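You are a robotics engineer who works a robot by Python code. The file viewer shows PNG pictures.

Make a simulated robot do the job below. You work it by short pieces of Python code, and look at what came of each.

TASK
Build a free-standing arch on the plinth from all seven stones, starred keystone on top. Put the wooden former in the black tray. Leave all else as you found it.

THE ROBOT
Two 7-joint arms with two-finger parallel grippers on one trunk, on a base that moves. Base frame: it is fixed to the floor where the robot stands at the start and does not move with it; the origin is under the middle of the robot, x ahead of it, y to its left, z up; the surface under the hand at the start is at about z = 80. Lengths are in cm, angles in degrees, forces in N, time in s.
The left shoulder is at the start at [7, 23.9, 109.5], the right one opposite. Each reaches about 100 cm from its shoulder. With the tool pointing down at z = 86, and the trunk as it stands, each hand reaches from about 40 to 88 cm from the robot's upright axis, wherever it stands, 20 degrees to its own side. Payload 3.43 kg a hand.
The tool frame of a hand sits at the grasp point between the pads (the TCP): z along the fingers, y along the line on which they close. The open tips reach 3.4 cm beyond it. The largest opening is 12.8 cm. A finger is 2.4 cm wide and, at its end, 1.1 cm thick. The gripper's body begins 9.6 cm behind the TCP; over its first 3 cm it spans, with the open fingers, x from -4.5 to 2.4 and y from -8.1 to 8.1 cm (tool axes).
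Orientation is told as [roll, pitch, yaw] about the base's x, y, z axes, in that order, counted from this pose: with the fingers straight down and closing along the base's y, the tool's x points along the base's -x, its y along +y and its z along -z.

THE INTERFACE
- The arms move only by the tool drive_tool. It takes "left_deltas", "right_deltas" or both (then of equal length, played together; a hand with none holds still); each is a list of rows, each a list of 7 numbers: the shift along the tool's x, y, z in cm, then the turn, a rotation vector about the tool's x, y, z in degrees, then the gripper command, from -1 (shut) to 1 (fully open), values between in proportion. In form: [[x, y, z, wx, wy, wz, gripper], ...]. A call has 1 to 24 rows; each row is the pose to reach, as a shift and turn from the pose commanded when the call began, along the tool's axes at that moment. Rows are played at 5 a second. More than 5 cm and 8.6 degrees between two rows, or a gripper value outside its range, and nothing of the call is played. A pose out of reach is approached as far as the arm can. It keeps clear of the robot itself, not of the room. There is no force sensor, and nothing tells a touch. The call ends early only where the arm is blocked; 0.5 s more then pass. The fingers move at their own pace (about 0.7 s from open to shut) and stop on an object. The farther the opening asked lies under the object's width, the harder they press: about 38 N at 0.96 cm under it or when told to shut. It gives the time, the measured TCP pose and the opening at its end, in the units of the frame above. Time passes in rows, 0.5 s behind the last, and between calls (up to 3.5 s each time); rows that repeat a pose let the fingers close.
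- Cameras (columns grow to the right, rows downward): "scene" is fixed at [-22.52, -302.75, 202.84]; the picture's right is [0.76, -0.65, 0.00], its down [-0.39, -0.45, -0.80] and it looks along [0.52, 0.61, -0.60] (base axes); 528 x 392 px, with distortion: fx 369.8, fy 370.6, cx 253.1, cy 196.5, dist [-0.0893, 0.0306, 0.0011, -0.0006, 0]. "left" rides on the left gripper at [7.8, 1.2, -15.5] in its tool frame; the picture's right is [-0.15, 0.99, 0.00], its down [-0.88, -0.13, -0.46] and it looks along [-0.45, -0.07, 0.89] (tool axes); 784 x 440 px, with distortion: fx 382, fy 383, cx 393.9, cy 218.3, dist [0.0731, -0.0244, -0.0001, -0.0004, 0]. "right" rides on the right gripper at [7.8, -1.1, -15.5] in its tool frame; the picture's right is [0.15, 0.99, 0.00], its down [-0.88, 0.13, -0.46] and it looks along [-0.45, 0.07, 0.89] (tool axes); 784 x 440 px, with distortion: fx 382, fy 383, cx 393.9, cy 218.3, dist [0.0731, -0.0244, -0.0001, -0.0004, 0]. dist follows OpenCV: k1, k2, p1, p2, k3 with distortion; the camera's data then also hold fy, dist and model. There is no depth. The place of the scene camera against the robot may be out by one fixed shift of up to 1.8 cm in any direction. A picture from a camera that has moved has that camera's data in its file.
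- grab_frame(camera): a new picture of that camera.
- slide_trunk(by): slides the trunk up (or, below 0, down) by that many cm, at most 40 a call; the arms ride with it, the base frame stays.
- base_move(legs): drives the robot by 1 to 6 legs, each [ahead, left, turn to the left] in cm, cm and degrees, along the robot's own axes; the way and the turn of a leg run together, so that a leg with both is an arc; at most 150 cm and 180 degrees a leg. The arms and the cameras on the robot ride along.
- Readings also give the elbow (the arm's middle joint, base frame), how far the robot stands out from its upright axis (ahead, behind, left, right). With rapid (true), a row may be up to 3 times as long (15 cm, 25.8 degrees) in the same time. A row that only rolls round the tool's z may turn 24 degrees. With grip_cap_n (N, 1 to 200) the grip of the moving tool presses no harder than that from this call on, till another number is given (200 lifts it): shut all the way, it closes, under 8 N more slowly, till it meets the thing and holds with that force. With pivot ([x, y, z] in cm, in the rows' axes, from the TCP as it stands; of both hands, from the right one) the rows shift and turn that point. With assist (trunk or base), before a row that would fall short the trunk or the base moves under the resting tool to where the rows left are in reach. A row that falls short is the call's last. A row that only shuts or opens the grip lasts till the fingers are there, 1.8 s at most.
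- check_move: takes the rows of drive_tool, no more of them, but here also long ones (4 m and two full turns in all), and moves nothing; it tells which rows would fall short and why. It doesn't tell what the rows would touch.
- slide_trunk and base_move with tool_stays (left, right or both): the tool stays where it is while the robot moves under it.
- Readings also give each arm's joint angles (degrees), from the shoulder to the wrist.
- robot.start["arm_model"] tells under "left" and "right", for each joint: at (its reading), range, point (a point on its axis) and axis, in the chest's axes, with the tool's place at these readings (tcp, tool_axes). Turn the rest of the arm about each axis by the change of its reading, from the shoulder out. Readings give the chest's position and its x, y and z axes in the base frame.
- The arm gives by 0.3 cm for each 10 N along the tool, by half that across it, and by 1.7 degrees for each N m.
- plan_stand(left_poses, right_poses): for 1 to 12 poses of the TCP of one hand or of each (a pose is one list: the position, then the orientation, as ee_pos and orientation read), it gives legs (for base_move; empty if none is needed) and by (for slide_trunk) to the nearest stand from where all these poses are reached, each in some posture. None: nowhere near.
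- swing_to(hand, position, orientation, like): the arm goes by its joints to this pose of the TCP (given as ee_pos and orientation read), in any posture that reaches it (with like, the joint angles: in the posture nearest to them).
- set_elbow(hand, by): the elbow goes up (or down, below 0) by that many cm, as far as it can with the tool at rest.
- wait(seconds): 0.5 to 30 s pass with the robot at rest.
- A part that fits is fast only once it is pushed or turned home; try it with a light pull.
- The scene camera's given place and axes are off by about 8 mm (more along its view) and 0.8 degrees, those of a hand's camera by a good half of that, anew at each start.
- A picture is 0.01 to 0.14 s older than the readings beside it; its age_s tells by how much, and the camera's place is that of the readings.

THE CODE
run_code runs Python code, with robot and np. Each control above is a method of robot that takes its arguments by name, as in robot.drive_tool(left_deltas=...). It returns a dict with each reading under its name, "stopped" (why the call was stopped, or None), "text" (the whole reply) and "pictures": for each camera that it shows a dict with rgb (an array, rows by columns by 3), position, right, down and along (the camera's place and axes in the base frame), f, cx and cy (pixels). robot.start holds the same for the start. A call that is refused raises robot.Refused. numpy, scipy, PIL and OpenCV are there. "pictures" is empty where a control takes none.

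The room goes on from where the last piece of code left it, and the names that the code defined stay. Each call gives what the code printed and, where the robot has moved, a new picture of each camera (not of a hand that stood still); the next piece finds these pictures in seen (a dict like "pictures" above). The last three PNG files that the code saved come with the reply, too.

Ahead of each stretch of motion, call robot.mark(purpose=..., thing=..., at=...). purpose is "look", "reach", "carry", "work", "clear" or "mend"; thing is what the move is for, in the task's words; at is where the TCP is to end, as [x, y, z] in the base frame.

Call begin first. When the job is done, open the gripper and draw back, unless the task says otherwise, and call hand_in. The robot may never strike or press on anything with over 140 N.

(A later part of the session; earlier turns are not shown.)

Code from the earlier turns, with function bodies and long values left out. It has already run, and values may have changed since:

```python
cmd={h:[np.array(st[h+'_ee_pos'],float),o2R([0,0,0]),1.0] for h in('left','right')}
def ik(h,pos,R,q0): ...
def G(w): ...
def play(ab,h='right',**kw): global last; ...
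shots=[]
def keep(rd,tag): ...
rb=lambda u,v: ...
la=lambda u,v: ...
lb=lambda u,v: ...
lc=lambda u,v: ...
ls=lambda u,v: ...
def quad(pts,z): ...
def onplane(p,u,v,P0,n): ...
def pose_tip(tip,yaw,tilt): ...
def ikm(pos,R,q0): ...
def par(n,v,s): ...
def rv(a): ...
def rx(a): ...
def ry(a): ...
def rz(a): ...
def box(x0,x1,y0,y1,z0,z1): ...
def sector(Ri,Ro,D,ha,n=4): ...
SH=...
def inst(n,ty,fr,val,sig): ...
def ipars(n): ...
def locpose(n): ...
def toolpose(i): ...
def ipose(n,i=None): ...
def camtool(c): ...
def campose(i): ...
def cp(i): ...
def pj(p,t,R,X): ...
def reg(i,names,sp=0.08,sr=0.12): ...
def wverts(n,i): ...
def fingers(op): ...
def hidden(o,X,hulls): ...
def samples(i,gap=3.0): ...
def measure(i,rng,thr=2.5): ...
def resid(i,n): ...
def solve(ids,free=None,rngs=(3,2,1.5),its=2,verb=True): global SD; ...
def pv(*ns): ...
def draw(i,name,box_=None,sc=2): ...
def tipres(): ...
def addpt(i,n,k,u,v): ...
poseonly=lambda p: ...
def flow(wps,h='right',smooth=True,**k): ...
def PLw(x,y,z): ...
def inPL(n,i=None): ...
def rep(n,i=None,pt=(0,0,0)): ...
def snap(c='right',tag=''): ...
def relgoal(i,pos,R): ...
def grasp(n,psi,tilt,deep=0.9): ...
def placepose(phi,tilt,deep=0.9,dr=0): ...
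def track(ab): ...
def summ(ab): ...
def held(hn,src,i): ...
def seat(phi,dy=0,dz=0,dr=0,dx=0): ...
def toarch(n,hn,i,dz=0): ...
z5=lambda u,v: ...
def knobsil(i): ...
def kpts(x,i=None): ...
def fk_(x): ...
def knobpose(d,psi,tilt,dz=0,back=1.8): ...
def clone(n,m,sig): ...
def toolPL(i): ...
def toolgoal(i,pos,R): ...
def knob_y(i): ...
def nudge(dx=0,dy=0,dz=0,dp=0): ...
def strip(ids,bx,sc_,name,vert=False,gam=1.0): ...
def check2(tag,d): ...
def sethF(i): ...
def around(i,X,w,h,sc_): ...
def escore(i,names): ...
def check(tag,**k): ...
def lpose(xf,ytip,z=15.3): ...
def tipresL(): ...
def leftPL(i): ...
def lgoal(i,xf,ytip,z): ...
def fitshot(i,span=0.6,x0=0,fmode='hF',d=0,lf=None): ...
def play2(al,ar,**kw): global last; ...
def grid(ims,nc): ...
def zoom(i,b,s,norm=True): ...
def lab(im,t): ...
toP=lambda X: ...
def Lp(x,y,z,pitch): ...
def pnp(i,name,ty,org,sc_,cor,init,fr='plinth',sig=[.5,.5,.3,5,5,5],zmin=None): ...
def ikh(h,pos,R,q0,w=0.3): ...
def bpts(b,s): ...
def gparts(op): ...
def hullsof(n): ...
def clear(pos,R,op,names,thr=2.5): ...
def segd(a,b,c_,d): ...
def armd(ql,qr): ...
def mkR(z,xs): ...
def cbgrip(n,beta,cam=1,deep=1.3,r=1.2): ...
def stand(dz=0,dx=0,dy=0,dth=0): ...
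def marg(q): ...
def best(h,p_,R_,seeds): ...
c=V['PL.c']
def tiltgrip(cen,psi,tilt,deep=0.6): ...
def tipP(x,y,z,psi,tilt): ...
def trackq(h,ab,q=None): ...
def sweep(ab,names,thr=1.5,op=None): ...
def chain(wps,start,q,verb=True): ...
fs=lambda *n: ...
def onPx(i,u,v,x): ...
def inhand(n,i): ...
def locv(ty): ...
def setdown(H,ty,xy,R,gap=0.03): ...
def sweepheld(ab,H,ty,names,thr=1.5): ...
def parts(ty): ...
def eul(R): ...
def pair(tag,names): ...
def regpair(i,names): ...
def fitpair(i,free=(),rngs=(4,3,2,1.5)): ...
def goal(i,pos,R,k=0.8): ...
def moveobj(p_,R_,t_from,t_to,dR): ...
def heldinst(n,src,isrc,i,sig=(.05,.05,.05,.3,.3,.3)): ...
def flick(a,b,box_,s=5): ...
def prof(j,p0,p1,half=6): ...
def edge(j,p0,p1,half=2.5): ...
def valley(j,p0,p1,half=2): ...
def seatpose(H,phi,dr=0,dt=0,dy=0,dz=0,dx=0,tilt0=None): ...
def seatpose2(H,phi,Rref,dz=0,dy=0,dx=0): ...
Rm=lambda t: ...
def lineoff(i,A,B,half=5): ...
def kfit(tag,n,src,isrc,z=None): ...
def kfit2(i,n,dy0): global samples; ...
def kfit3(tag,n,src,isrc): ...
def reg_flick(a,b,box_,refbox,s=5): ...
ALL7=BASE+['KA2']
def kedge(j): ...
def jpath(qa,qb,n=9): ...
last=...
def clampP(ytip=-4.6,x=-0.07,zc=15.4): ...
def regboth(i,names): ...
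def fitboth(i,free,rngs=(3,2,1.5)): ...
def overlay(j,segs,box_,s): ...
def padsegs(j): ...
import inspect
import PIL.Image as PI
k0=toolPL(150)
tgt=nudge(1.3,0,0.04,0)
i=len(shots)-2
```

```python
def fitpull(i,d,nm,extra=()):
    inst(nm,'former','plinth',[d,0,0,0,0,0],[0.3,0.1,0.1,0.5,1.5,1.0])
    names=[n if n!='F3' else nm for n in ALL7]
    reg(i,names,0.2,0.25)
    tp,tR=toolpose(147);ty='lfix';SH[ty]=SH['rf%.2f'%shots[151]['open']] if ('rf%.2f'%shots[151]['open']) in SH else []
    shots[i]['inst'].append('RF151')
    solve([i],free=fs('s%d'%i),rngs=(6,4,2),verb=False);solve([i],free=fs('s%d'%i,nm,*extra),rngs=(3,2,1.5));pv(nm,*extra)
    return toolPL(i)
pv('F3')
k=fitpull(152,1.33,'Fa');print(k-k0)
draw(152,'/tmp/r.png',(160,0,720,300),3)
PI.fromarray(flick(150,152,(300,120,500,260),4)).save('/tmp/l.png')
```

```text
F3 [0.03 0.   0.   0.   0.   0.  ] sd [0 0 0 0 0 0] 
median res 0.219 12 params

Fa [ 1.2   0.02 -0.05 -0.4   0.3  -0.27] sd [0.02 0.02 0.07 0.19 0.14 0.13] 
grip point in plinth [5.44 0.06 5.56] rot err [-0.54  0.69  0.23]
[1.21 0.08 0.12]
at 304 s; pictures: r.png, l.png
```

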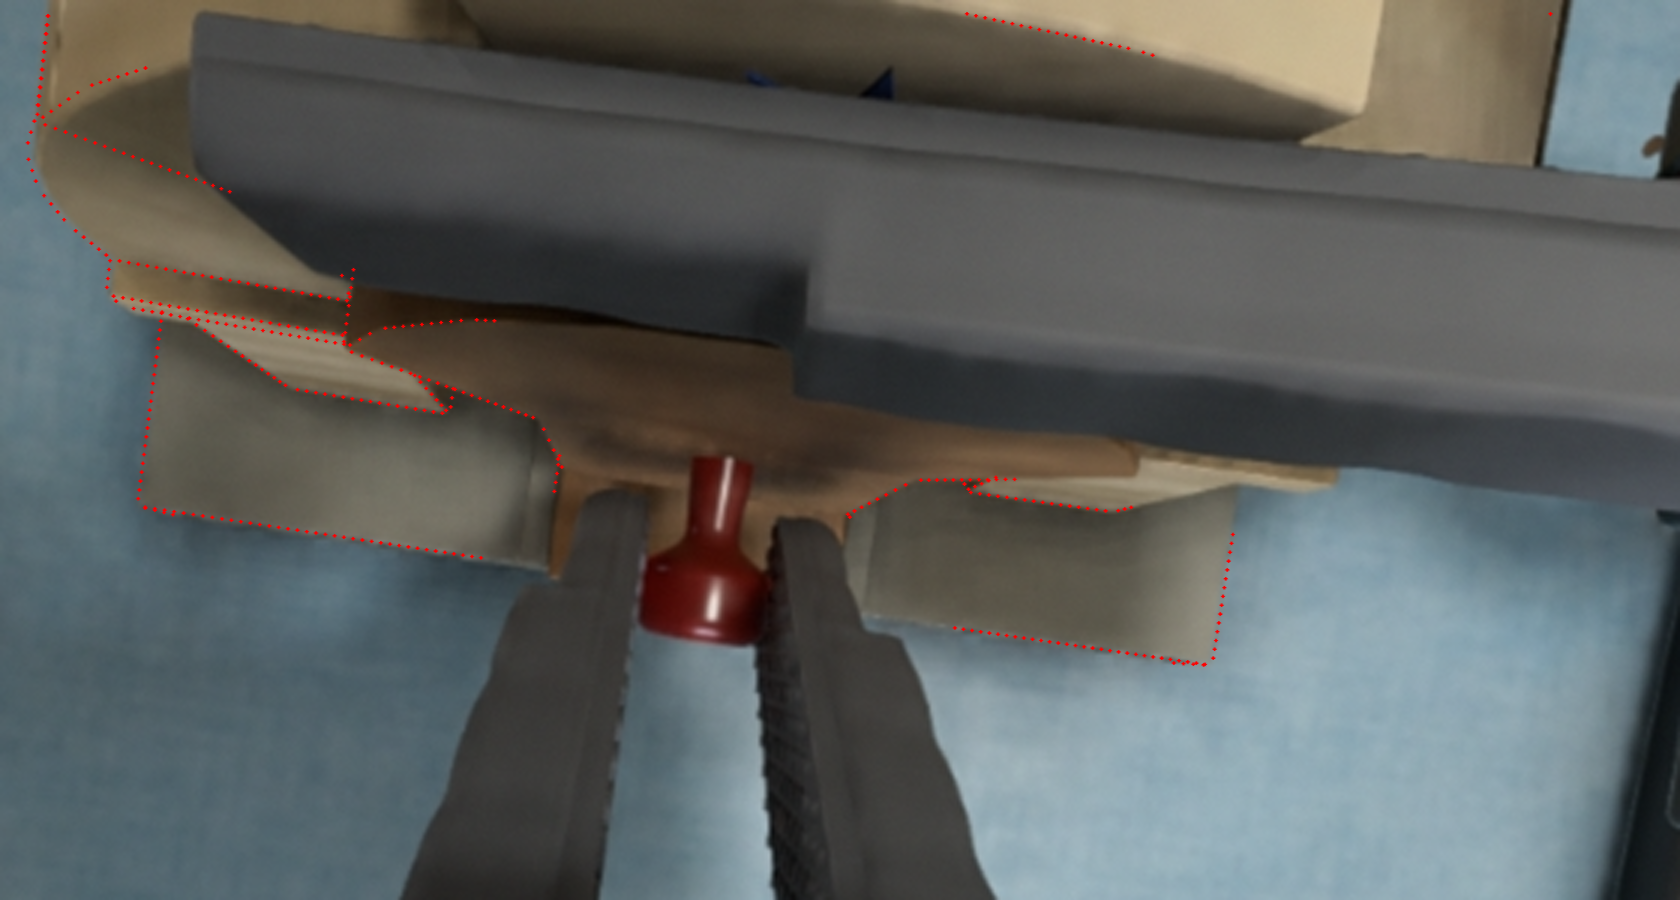

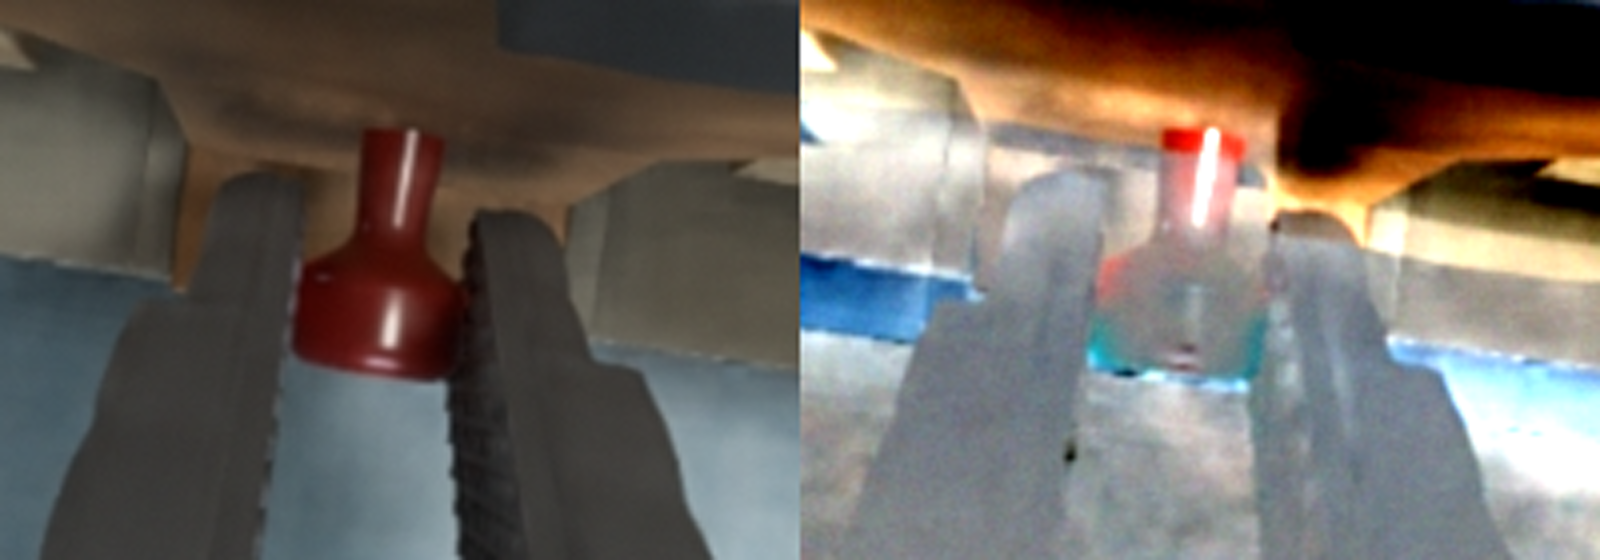

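```python
tgt=nudge(1.2,-0.03,0.05,-0.4)
play(flow([(*tgt,-1,0.25)]))
print(last['left_opening'],last['left_ee_pos'])
snap('right','d2.5');snap('left','d2.5');i=len(shots)-2
k=fitpull(i,2.45,'Fb');print(k-k0)
draw(i,'/tmp/a.png',(160,0,720,300),3)
PI.fromarray(flick(152,i,(240,80,560,260),3)).save('/tmp/r.png')
PI.fromarray(flick(151,i+1,(300,130,520,340),4)).save('/tmp/l.png')
```

```text
right pos [ 48.91 -57.99  89.5 ] ori [-0.2, 25.1, -10.1] open 2.1 | err [-0.19 -0.01 -0.15] [0.07 0.53 0.21] q [95.8, 51.8, -110.5, 79.8, -69.1, 95.4, -144.8] elb [27.56, -70.67, 119.29]
t 305.4 stopped None chest [-7.5, -15.37, 117.83] [-8.01, -15.29, -0.0]
4.21 [41.54, -57.72, 97.82]
shot 154 d2.5
shot 155 d2.5
median res 0.215 12 params

Fb [ 2.38  0.01  0.01 -0.26  0.33 -0.23] sd [0.01 0.02 0.02 0.14 0.09 0.07] 
grip point in plinth [6.61 0.03 5.56] rot err [-0.16  0.61  0.18]
[2.38 0.06 0.12]
at 305 s; pictures: scene, right, a.png, r.png, l.png
```

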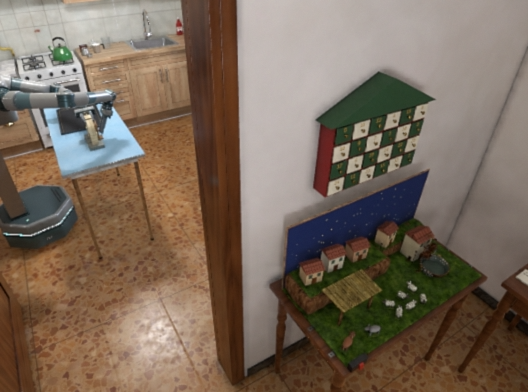

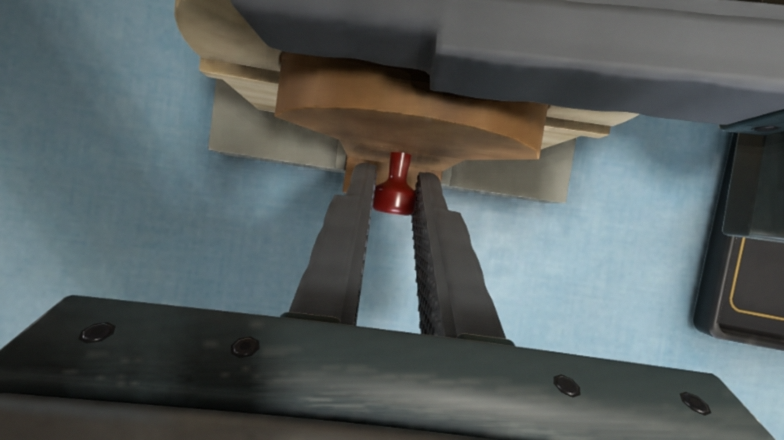

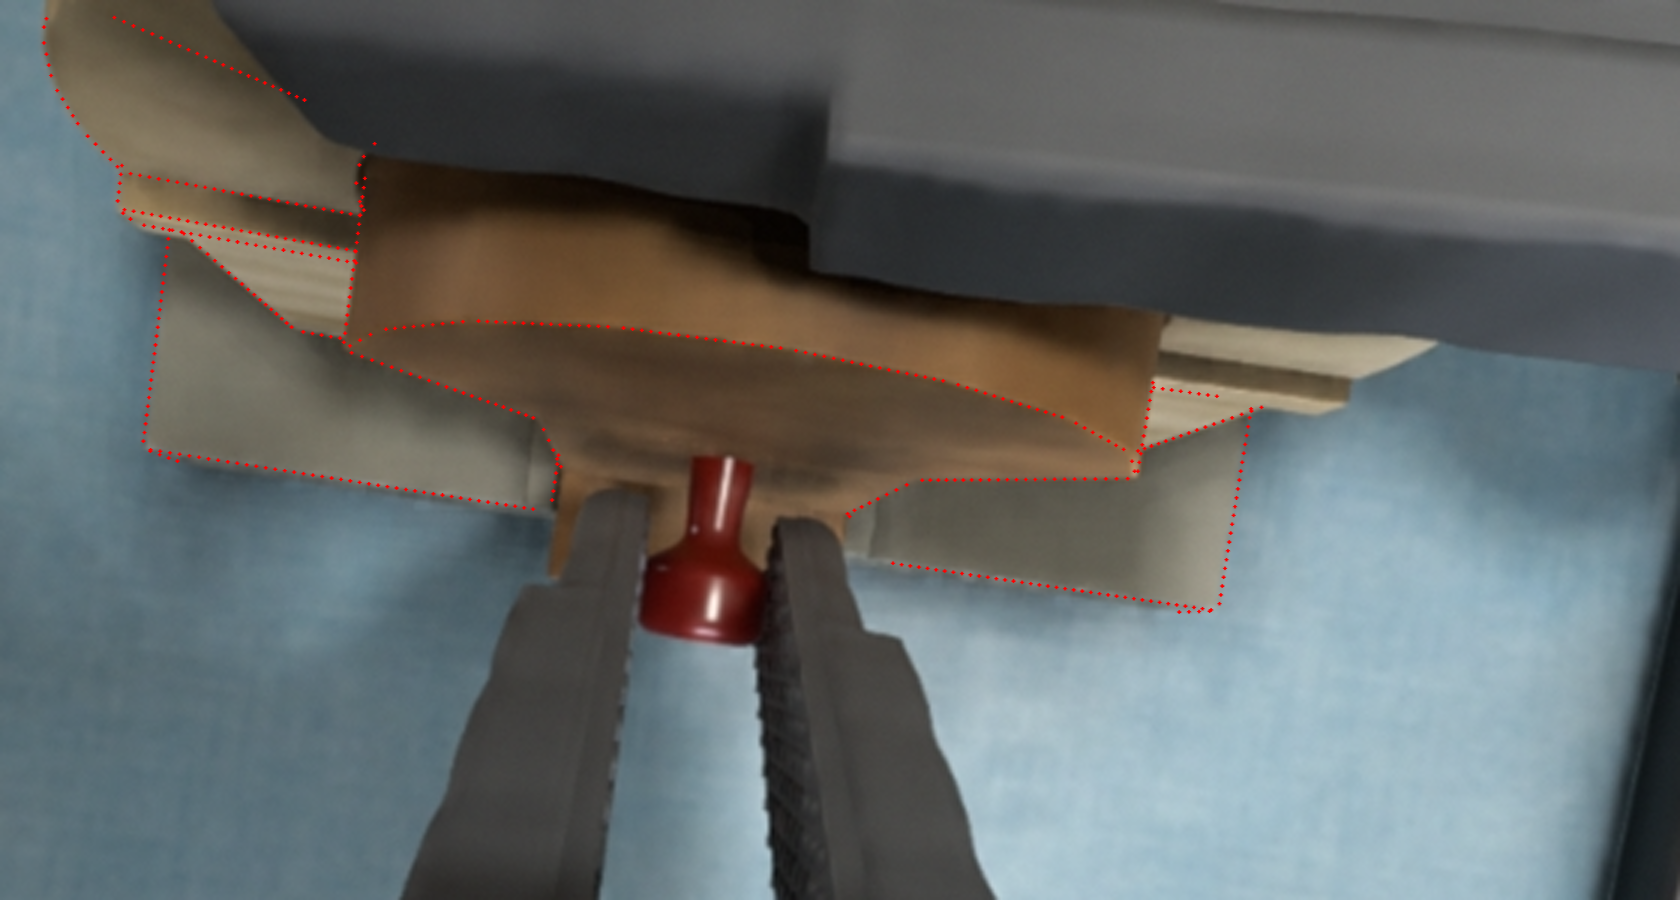

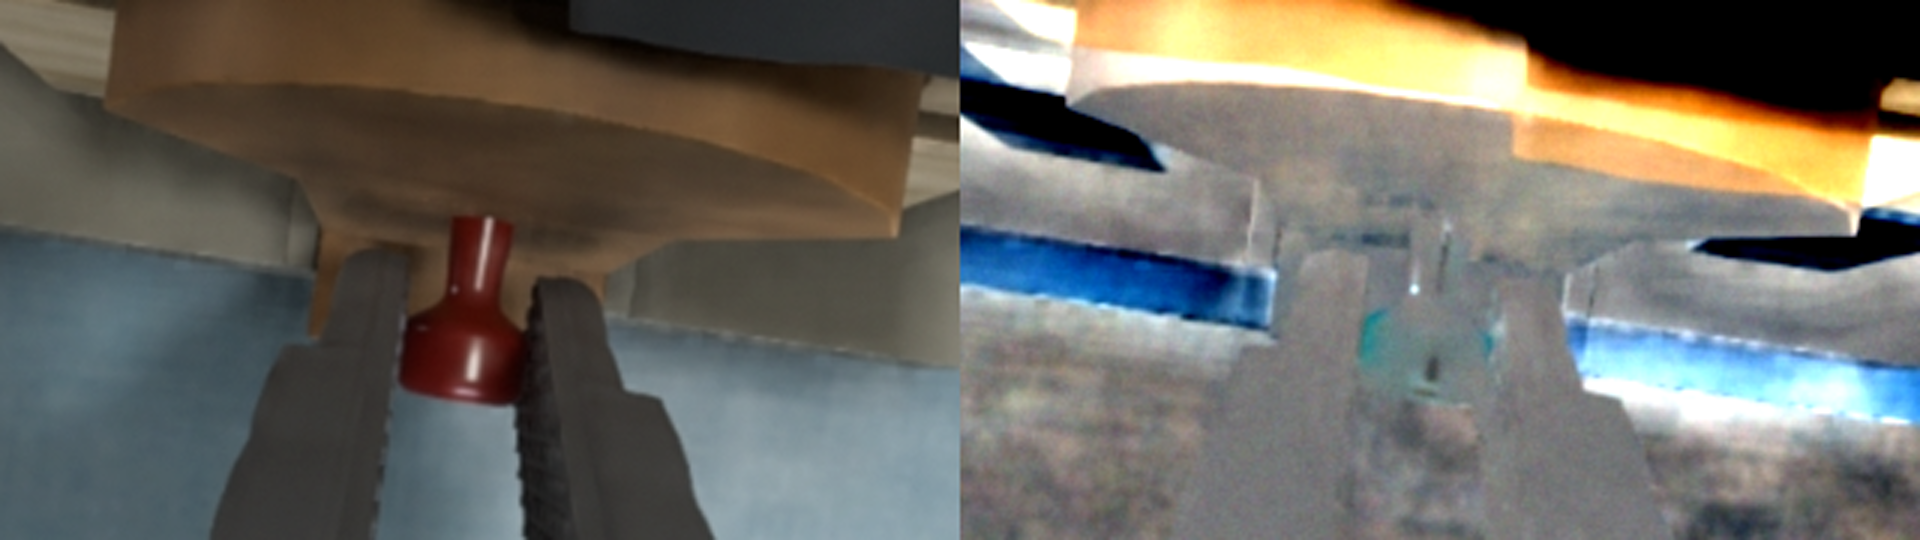

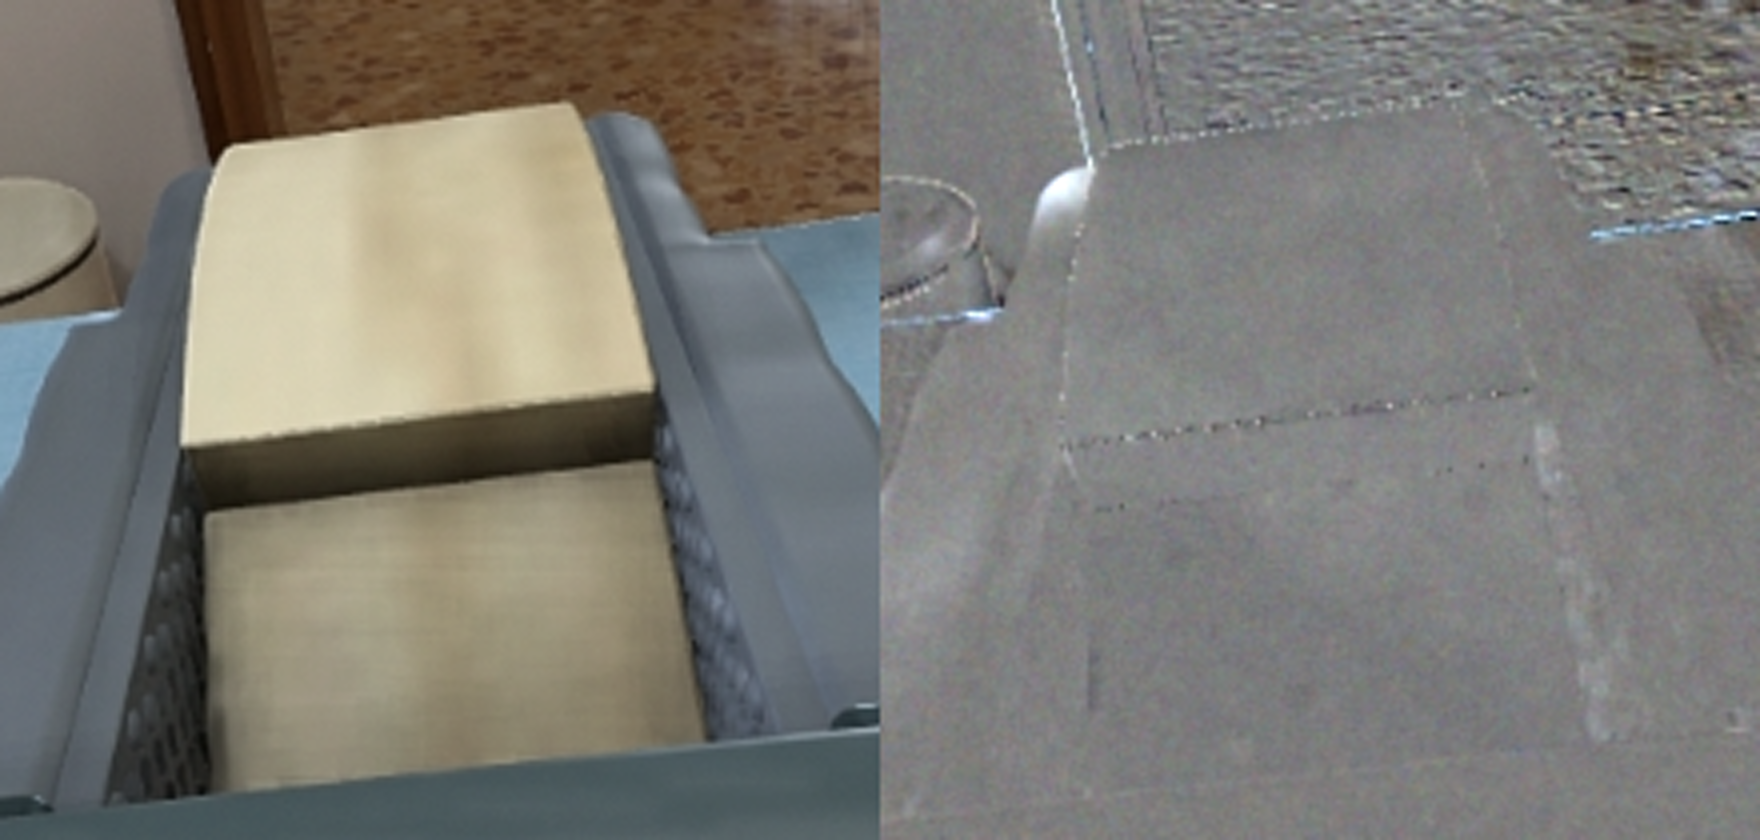

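```python
tgt=nudge(1.0,0,0.12,-0.4)
play(flow([(*tgt,-1,0.25)]))
print(last['left_opening'],last['left_ee_pos'])
snap('right','d3.5');snap('left','d3.5');i=len(shots)-2
k=fitpull(i,3.4,'Fc');print(k-k0)
draw(i,'/tmp/a.png',(160,0,720,300),3)
PI.fromarray(flick(154,i,(240,40,560,260),3)).save('/tmp/r.png')
PI.fromarray(flick(151,i+1,(300,130,520,340),4)).save('/tmp/l.png')
```

```text
right pos [ 49.96 -58.15  89.62] ori [-0.2, 24.8, -10.3] open 2.1 | err [-0.11  0.   -0.16] [0.09 0.63 0.01] q [95.6, 50.9, -110.2, 77.6, -69.2, 95.6, -145.8] elb [28.18, -70.22, 119.62]
t 307.0 stopped None chest [-7.5, -15.38, 117.83] [-8.01, -15.29, -0.0]
4.21 [41.53, -57.72, 97.82]
shot 156 d3.5
shot 157 d3.5
median res 0.243 12 params

Fc [ 3.41  0.03  0.03 -0.06 -0.08 -0.47] sd [0.02 0.03 0.02 0.2  0.09 0.06] 
grip point in plinth [7.6  0.01 5.61] rot err [-0.12  0.19  0.04]
[3.37 0.03 0.17]
at 307 s; pictures: scene, right, a.png, r.png, l.png
```

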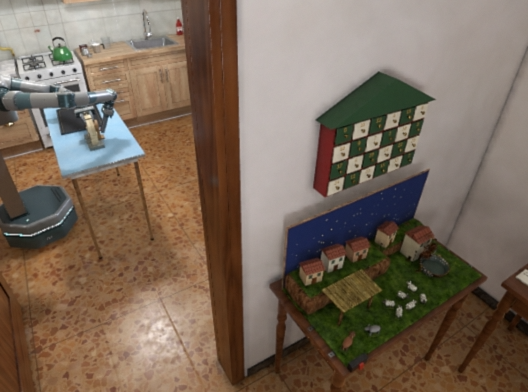

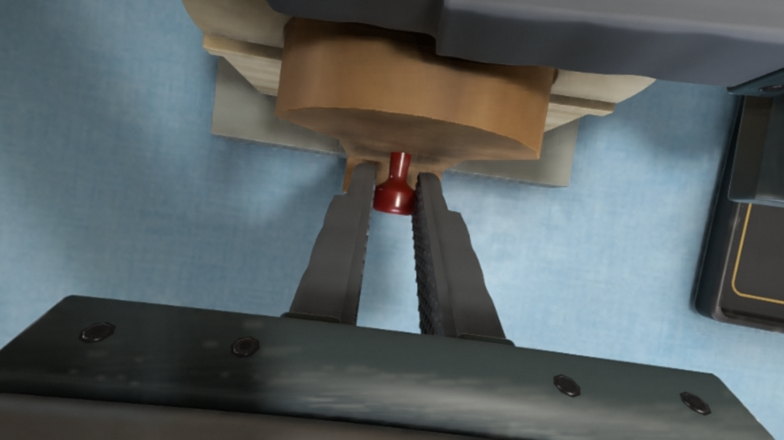

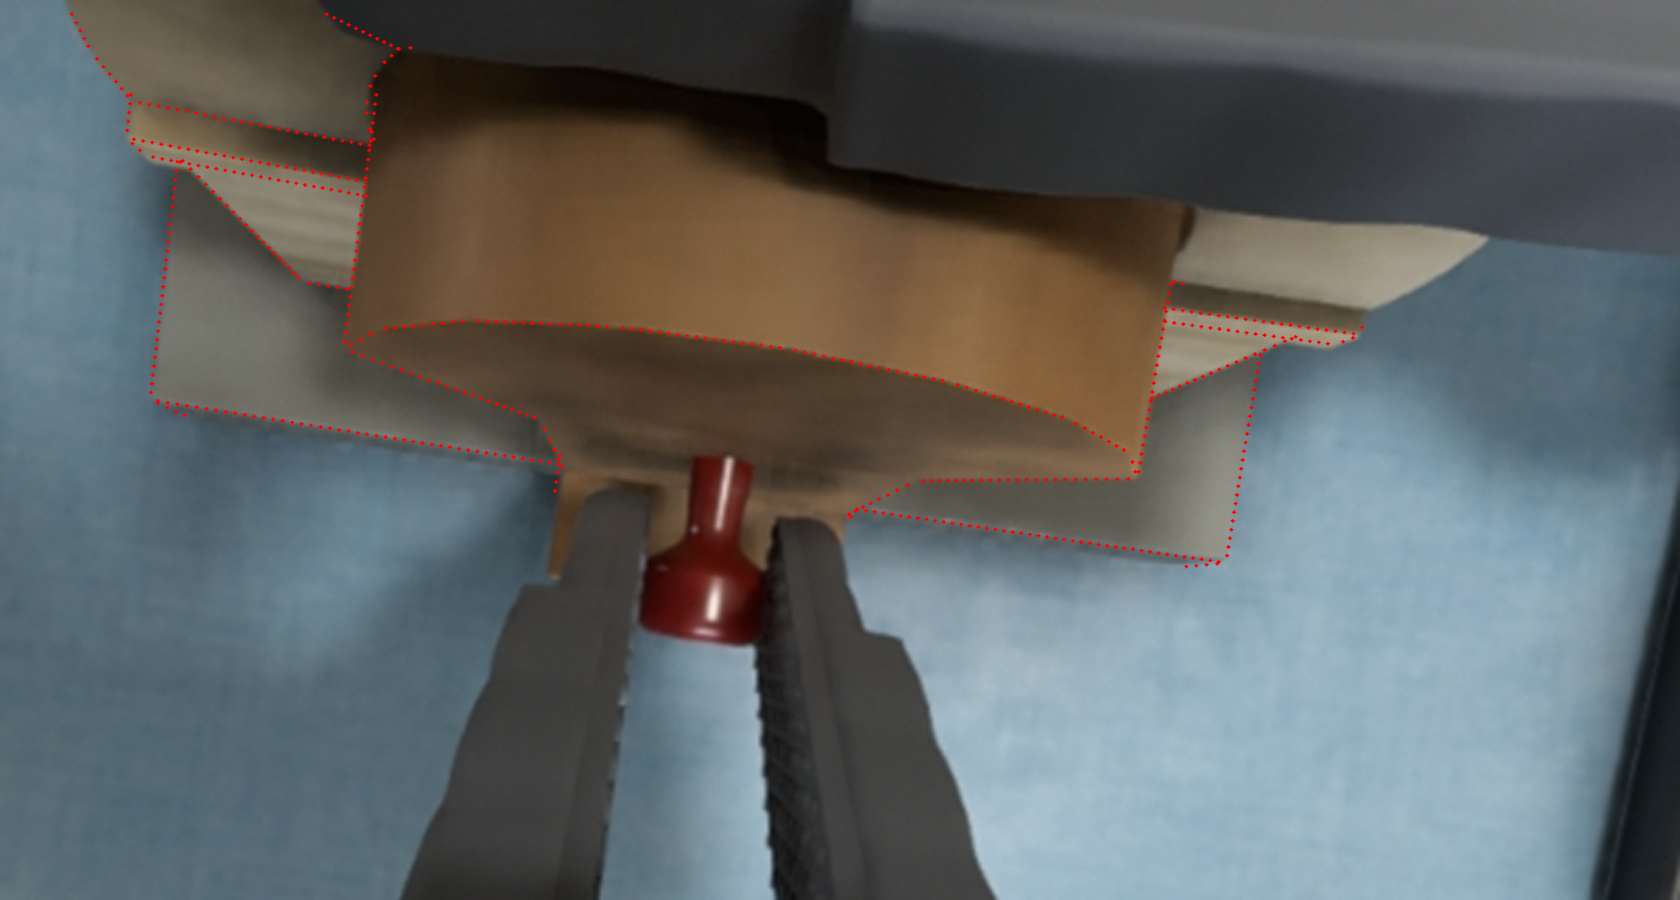

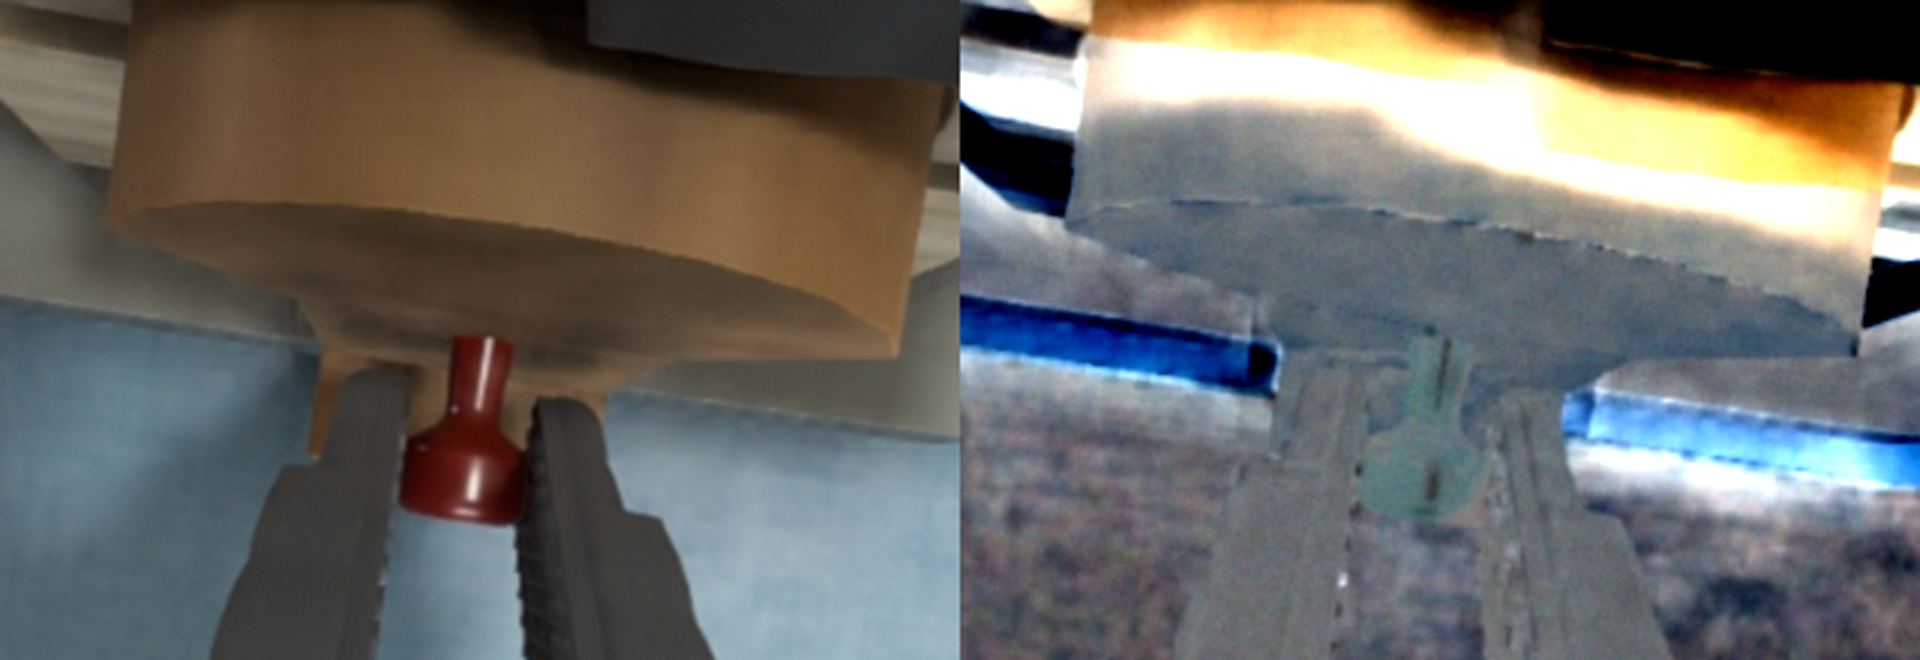

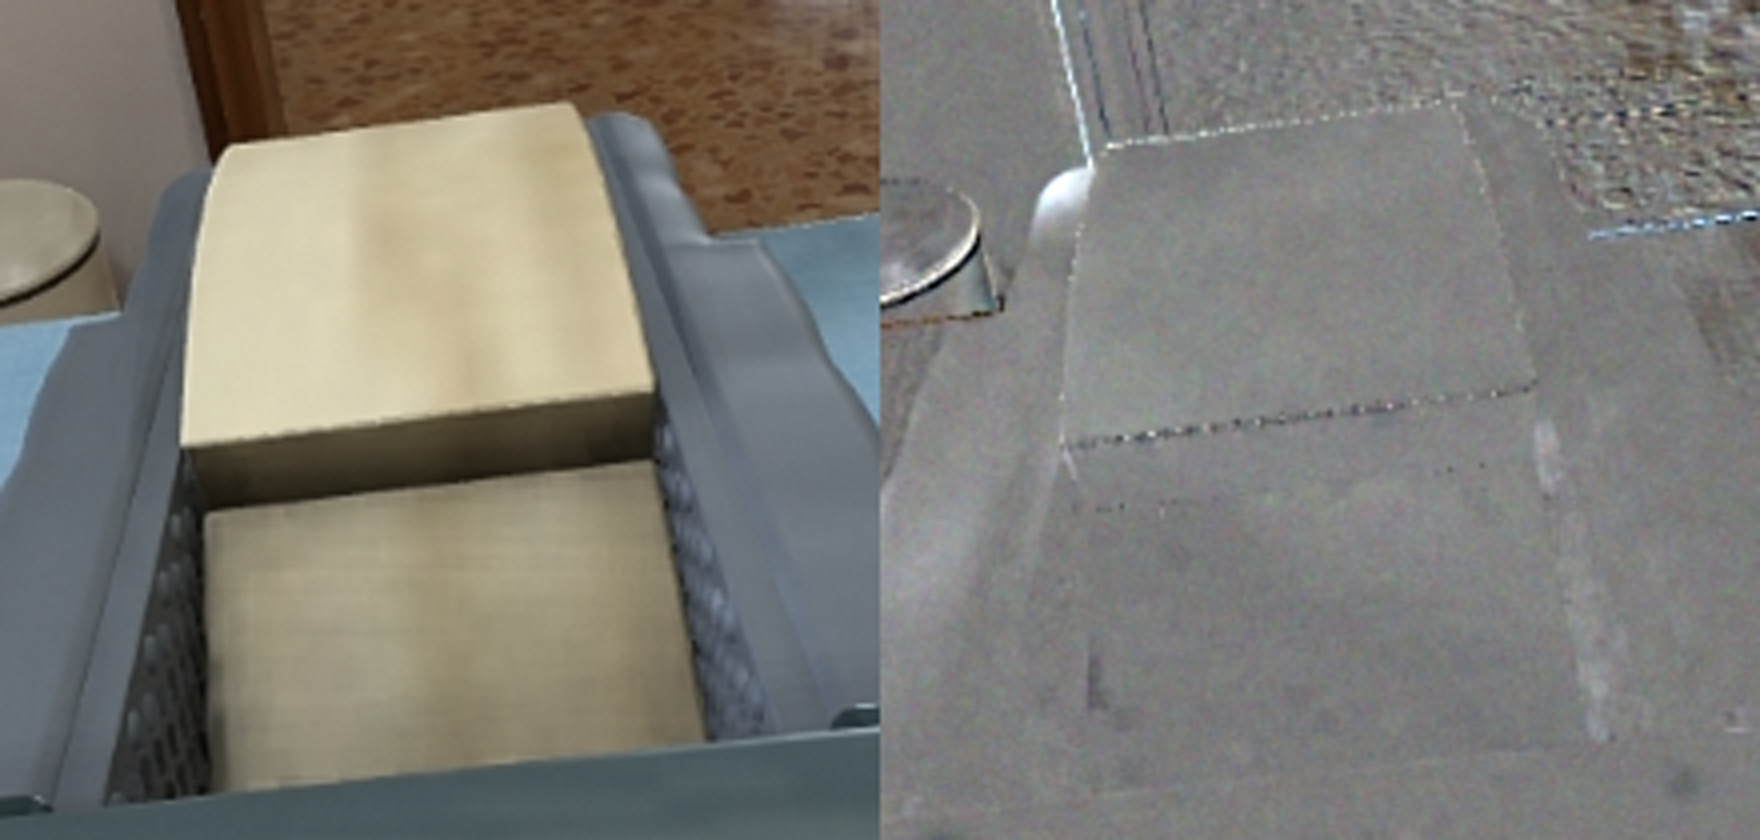

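```python
tgt=nudge(1.3,0,0.04,-0.1)
play(flow([(*tgt,-1,0.3)]))
print(last['left_opening'],last['left_ee_pos'])
snap('right','d4.7');snap('left','d4.7');i=len(shots)-2
k=fitpull(i,4.7,'Fd');print(k-k0)
draw(i,'/tmp/a.png',(160,0,720,300),3)
PI.fromarray(flick(156,i,(240,0,560,260),3)).save('/tmp/r.png')
PI.fromarray(flick(151,i+1,(200,130,520,340),3)).save('/tmp/l.png')
```

```text
right pos [ 51.46 -58.47  89.77] ori [-0.2, 24.3, -10.4] open 2.1 | err [ 0.11 -0.09 -0.05] [ 0.02  0.24 -0.09] q [95.2, 49.4, -109.8, 74.0, -69.4, 96.2, -147.6] elb [29.18, -69.97, 119.66]
t 309.1 stopped None chest [-7.46, -15.42, 117.82] [-8.01, -15.29, 0.1]
4.21 [41.52, -57.71, 97.8]
shot 158 d4.7
shot 159 d4.7
median res 0.212 12 params

Fd [ 5.   -0.07  0.05  0.02 -0.91 -0.59] sd [0.01 0.02 0.02 0.17 0.09 0.06] 
grip point in plinth [ 9.12 -0.11  5.7 ] rot err [ 0.04 -0.25 -0.12]
[ 4.89 -0.09  0.26]
at 309 s; pictures: scene, right, a.png, r.png, l.png
```

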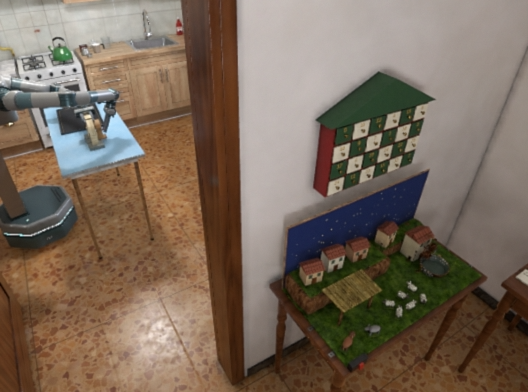

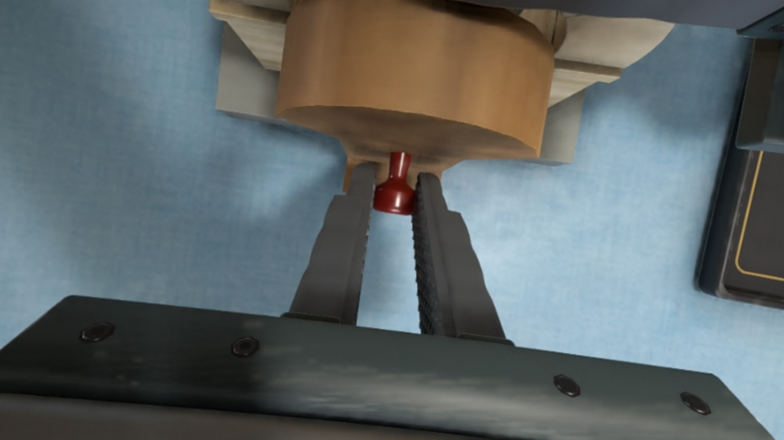

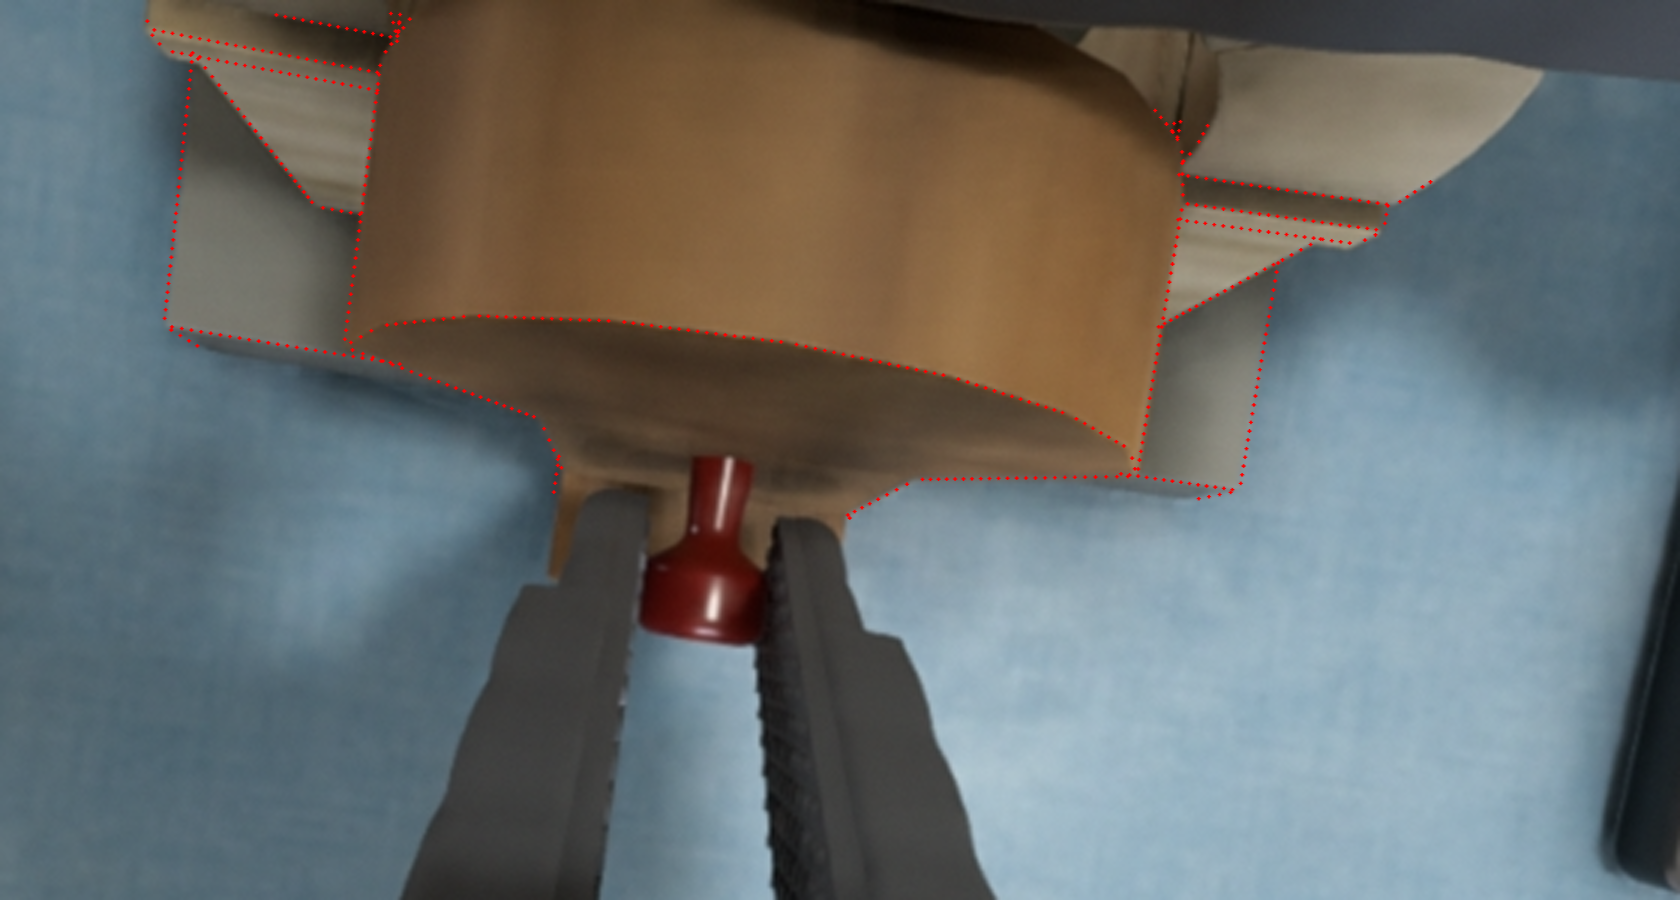

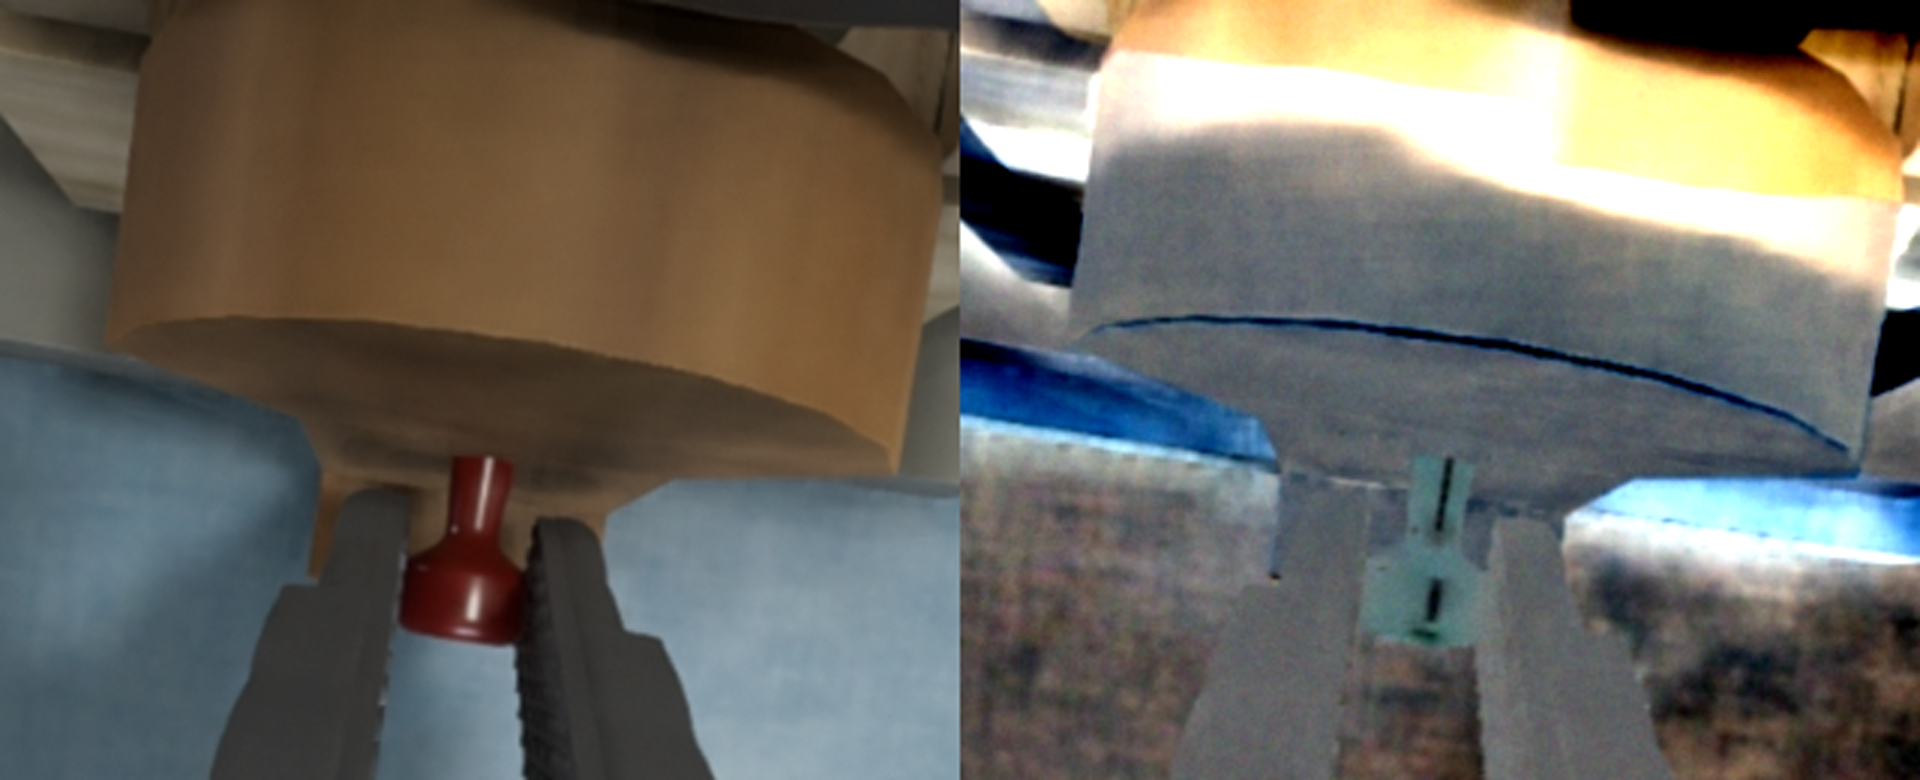

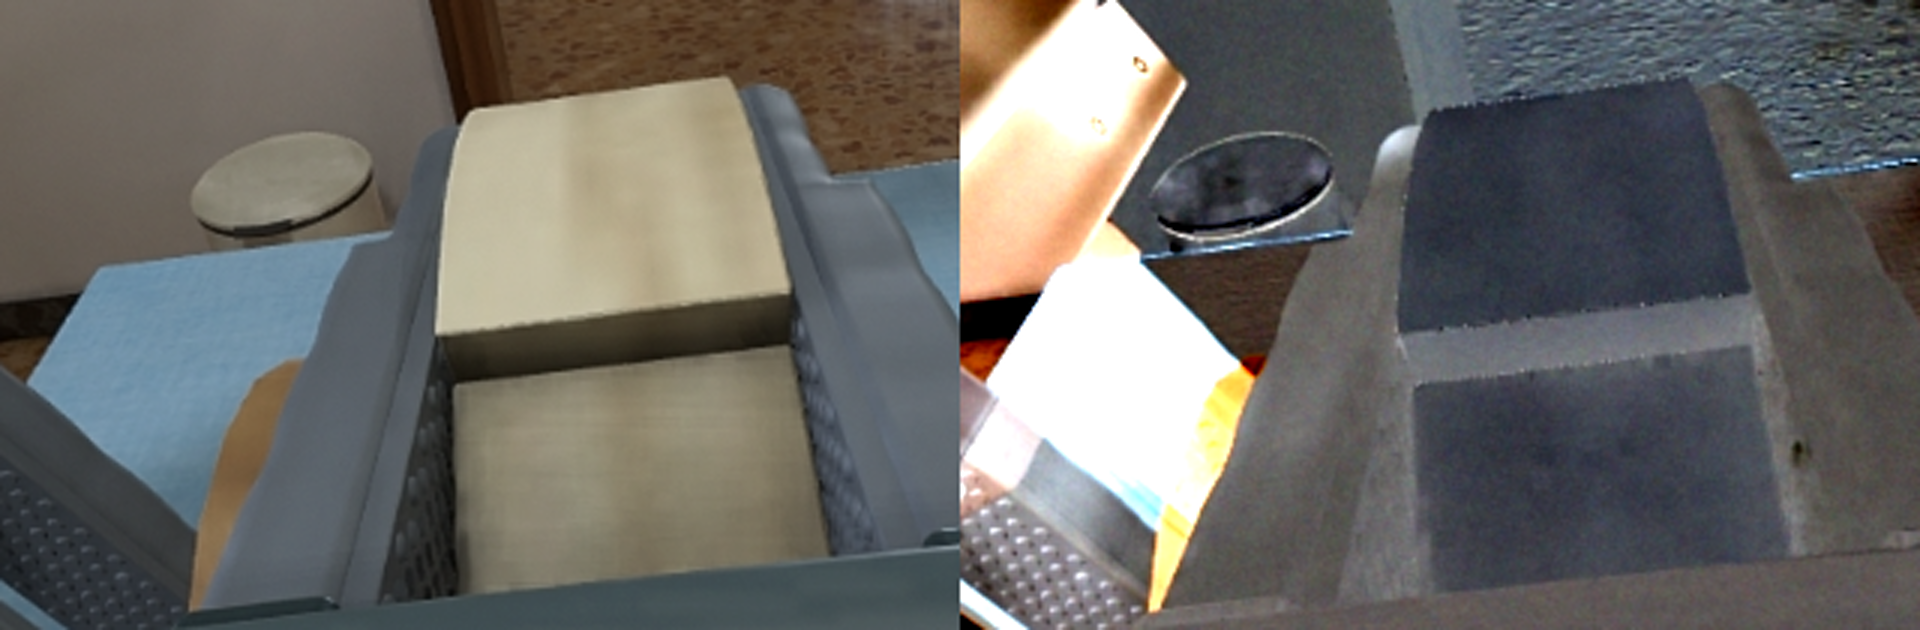

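```python
p_,R_,g_=cmd['left']
robot.mark(purpose='clear',thing='keystone and arch',at=[float(x) for x in clampP(11.5)[0]])
play([(p_,R_,G(5.4))],h='left')
snap('right','left open');snap('left','left open');i=len(shots)-2
PI.fromarray(flick(158,i,(180,0,700,180),2)).save('/tmp/r.png')
PI.fromarray(flick(159,i+1,(280,130,540,340),3)).save('/tmp/l.png')
print(last['right_opening'])
```

```text
left pos [ 41.49 -57.69  97.84] ori [-0.2, 84.0, 79.9] open 5.39 | err [ 0.36 -0.03 -0.05] [ 0.47 -0.01  0.08] q [70.1, -9.2, -91.0, 73.5, -28.6, 16.4, -82.5] elb [38.18, -1.27, 103.56]
t 309.7 stopped None chest [-7.46, -15.41, 117.81] [-8.01, -15.29, 0.1]
shot 160 left open
shot 161 left open
2.1
at 310 s; pictures: scene, left, l.png
```

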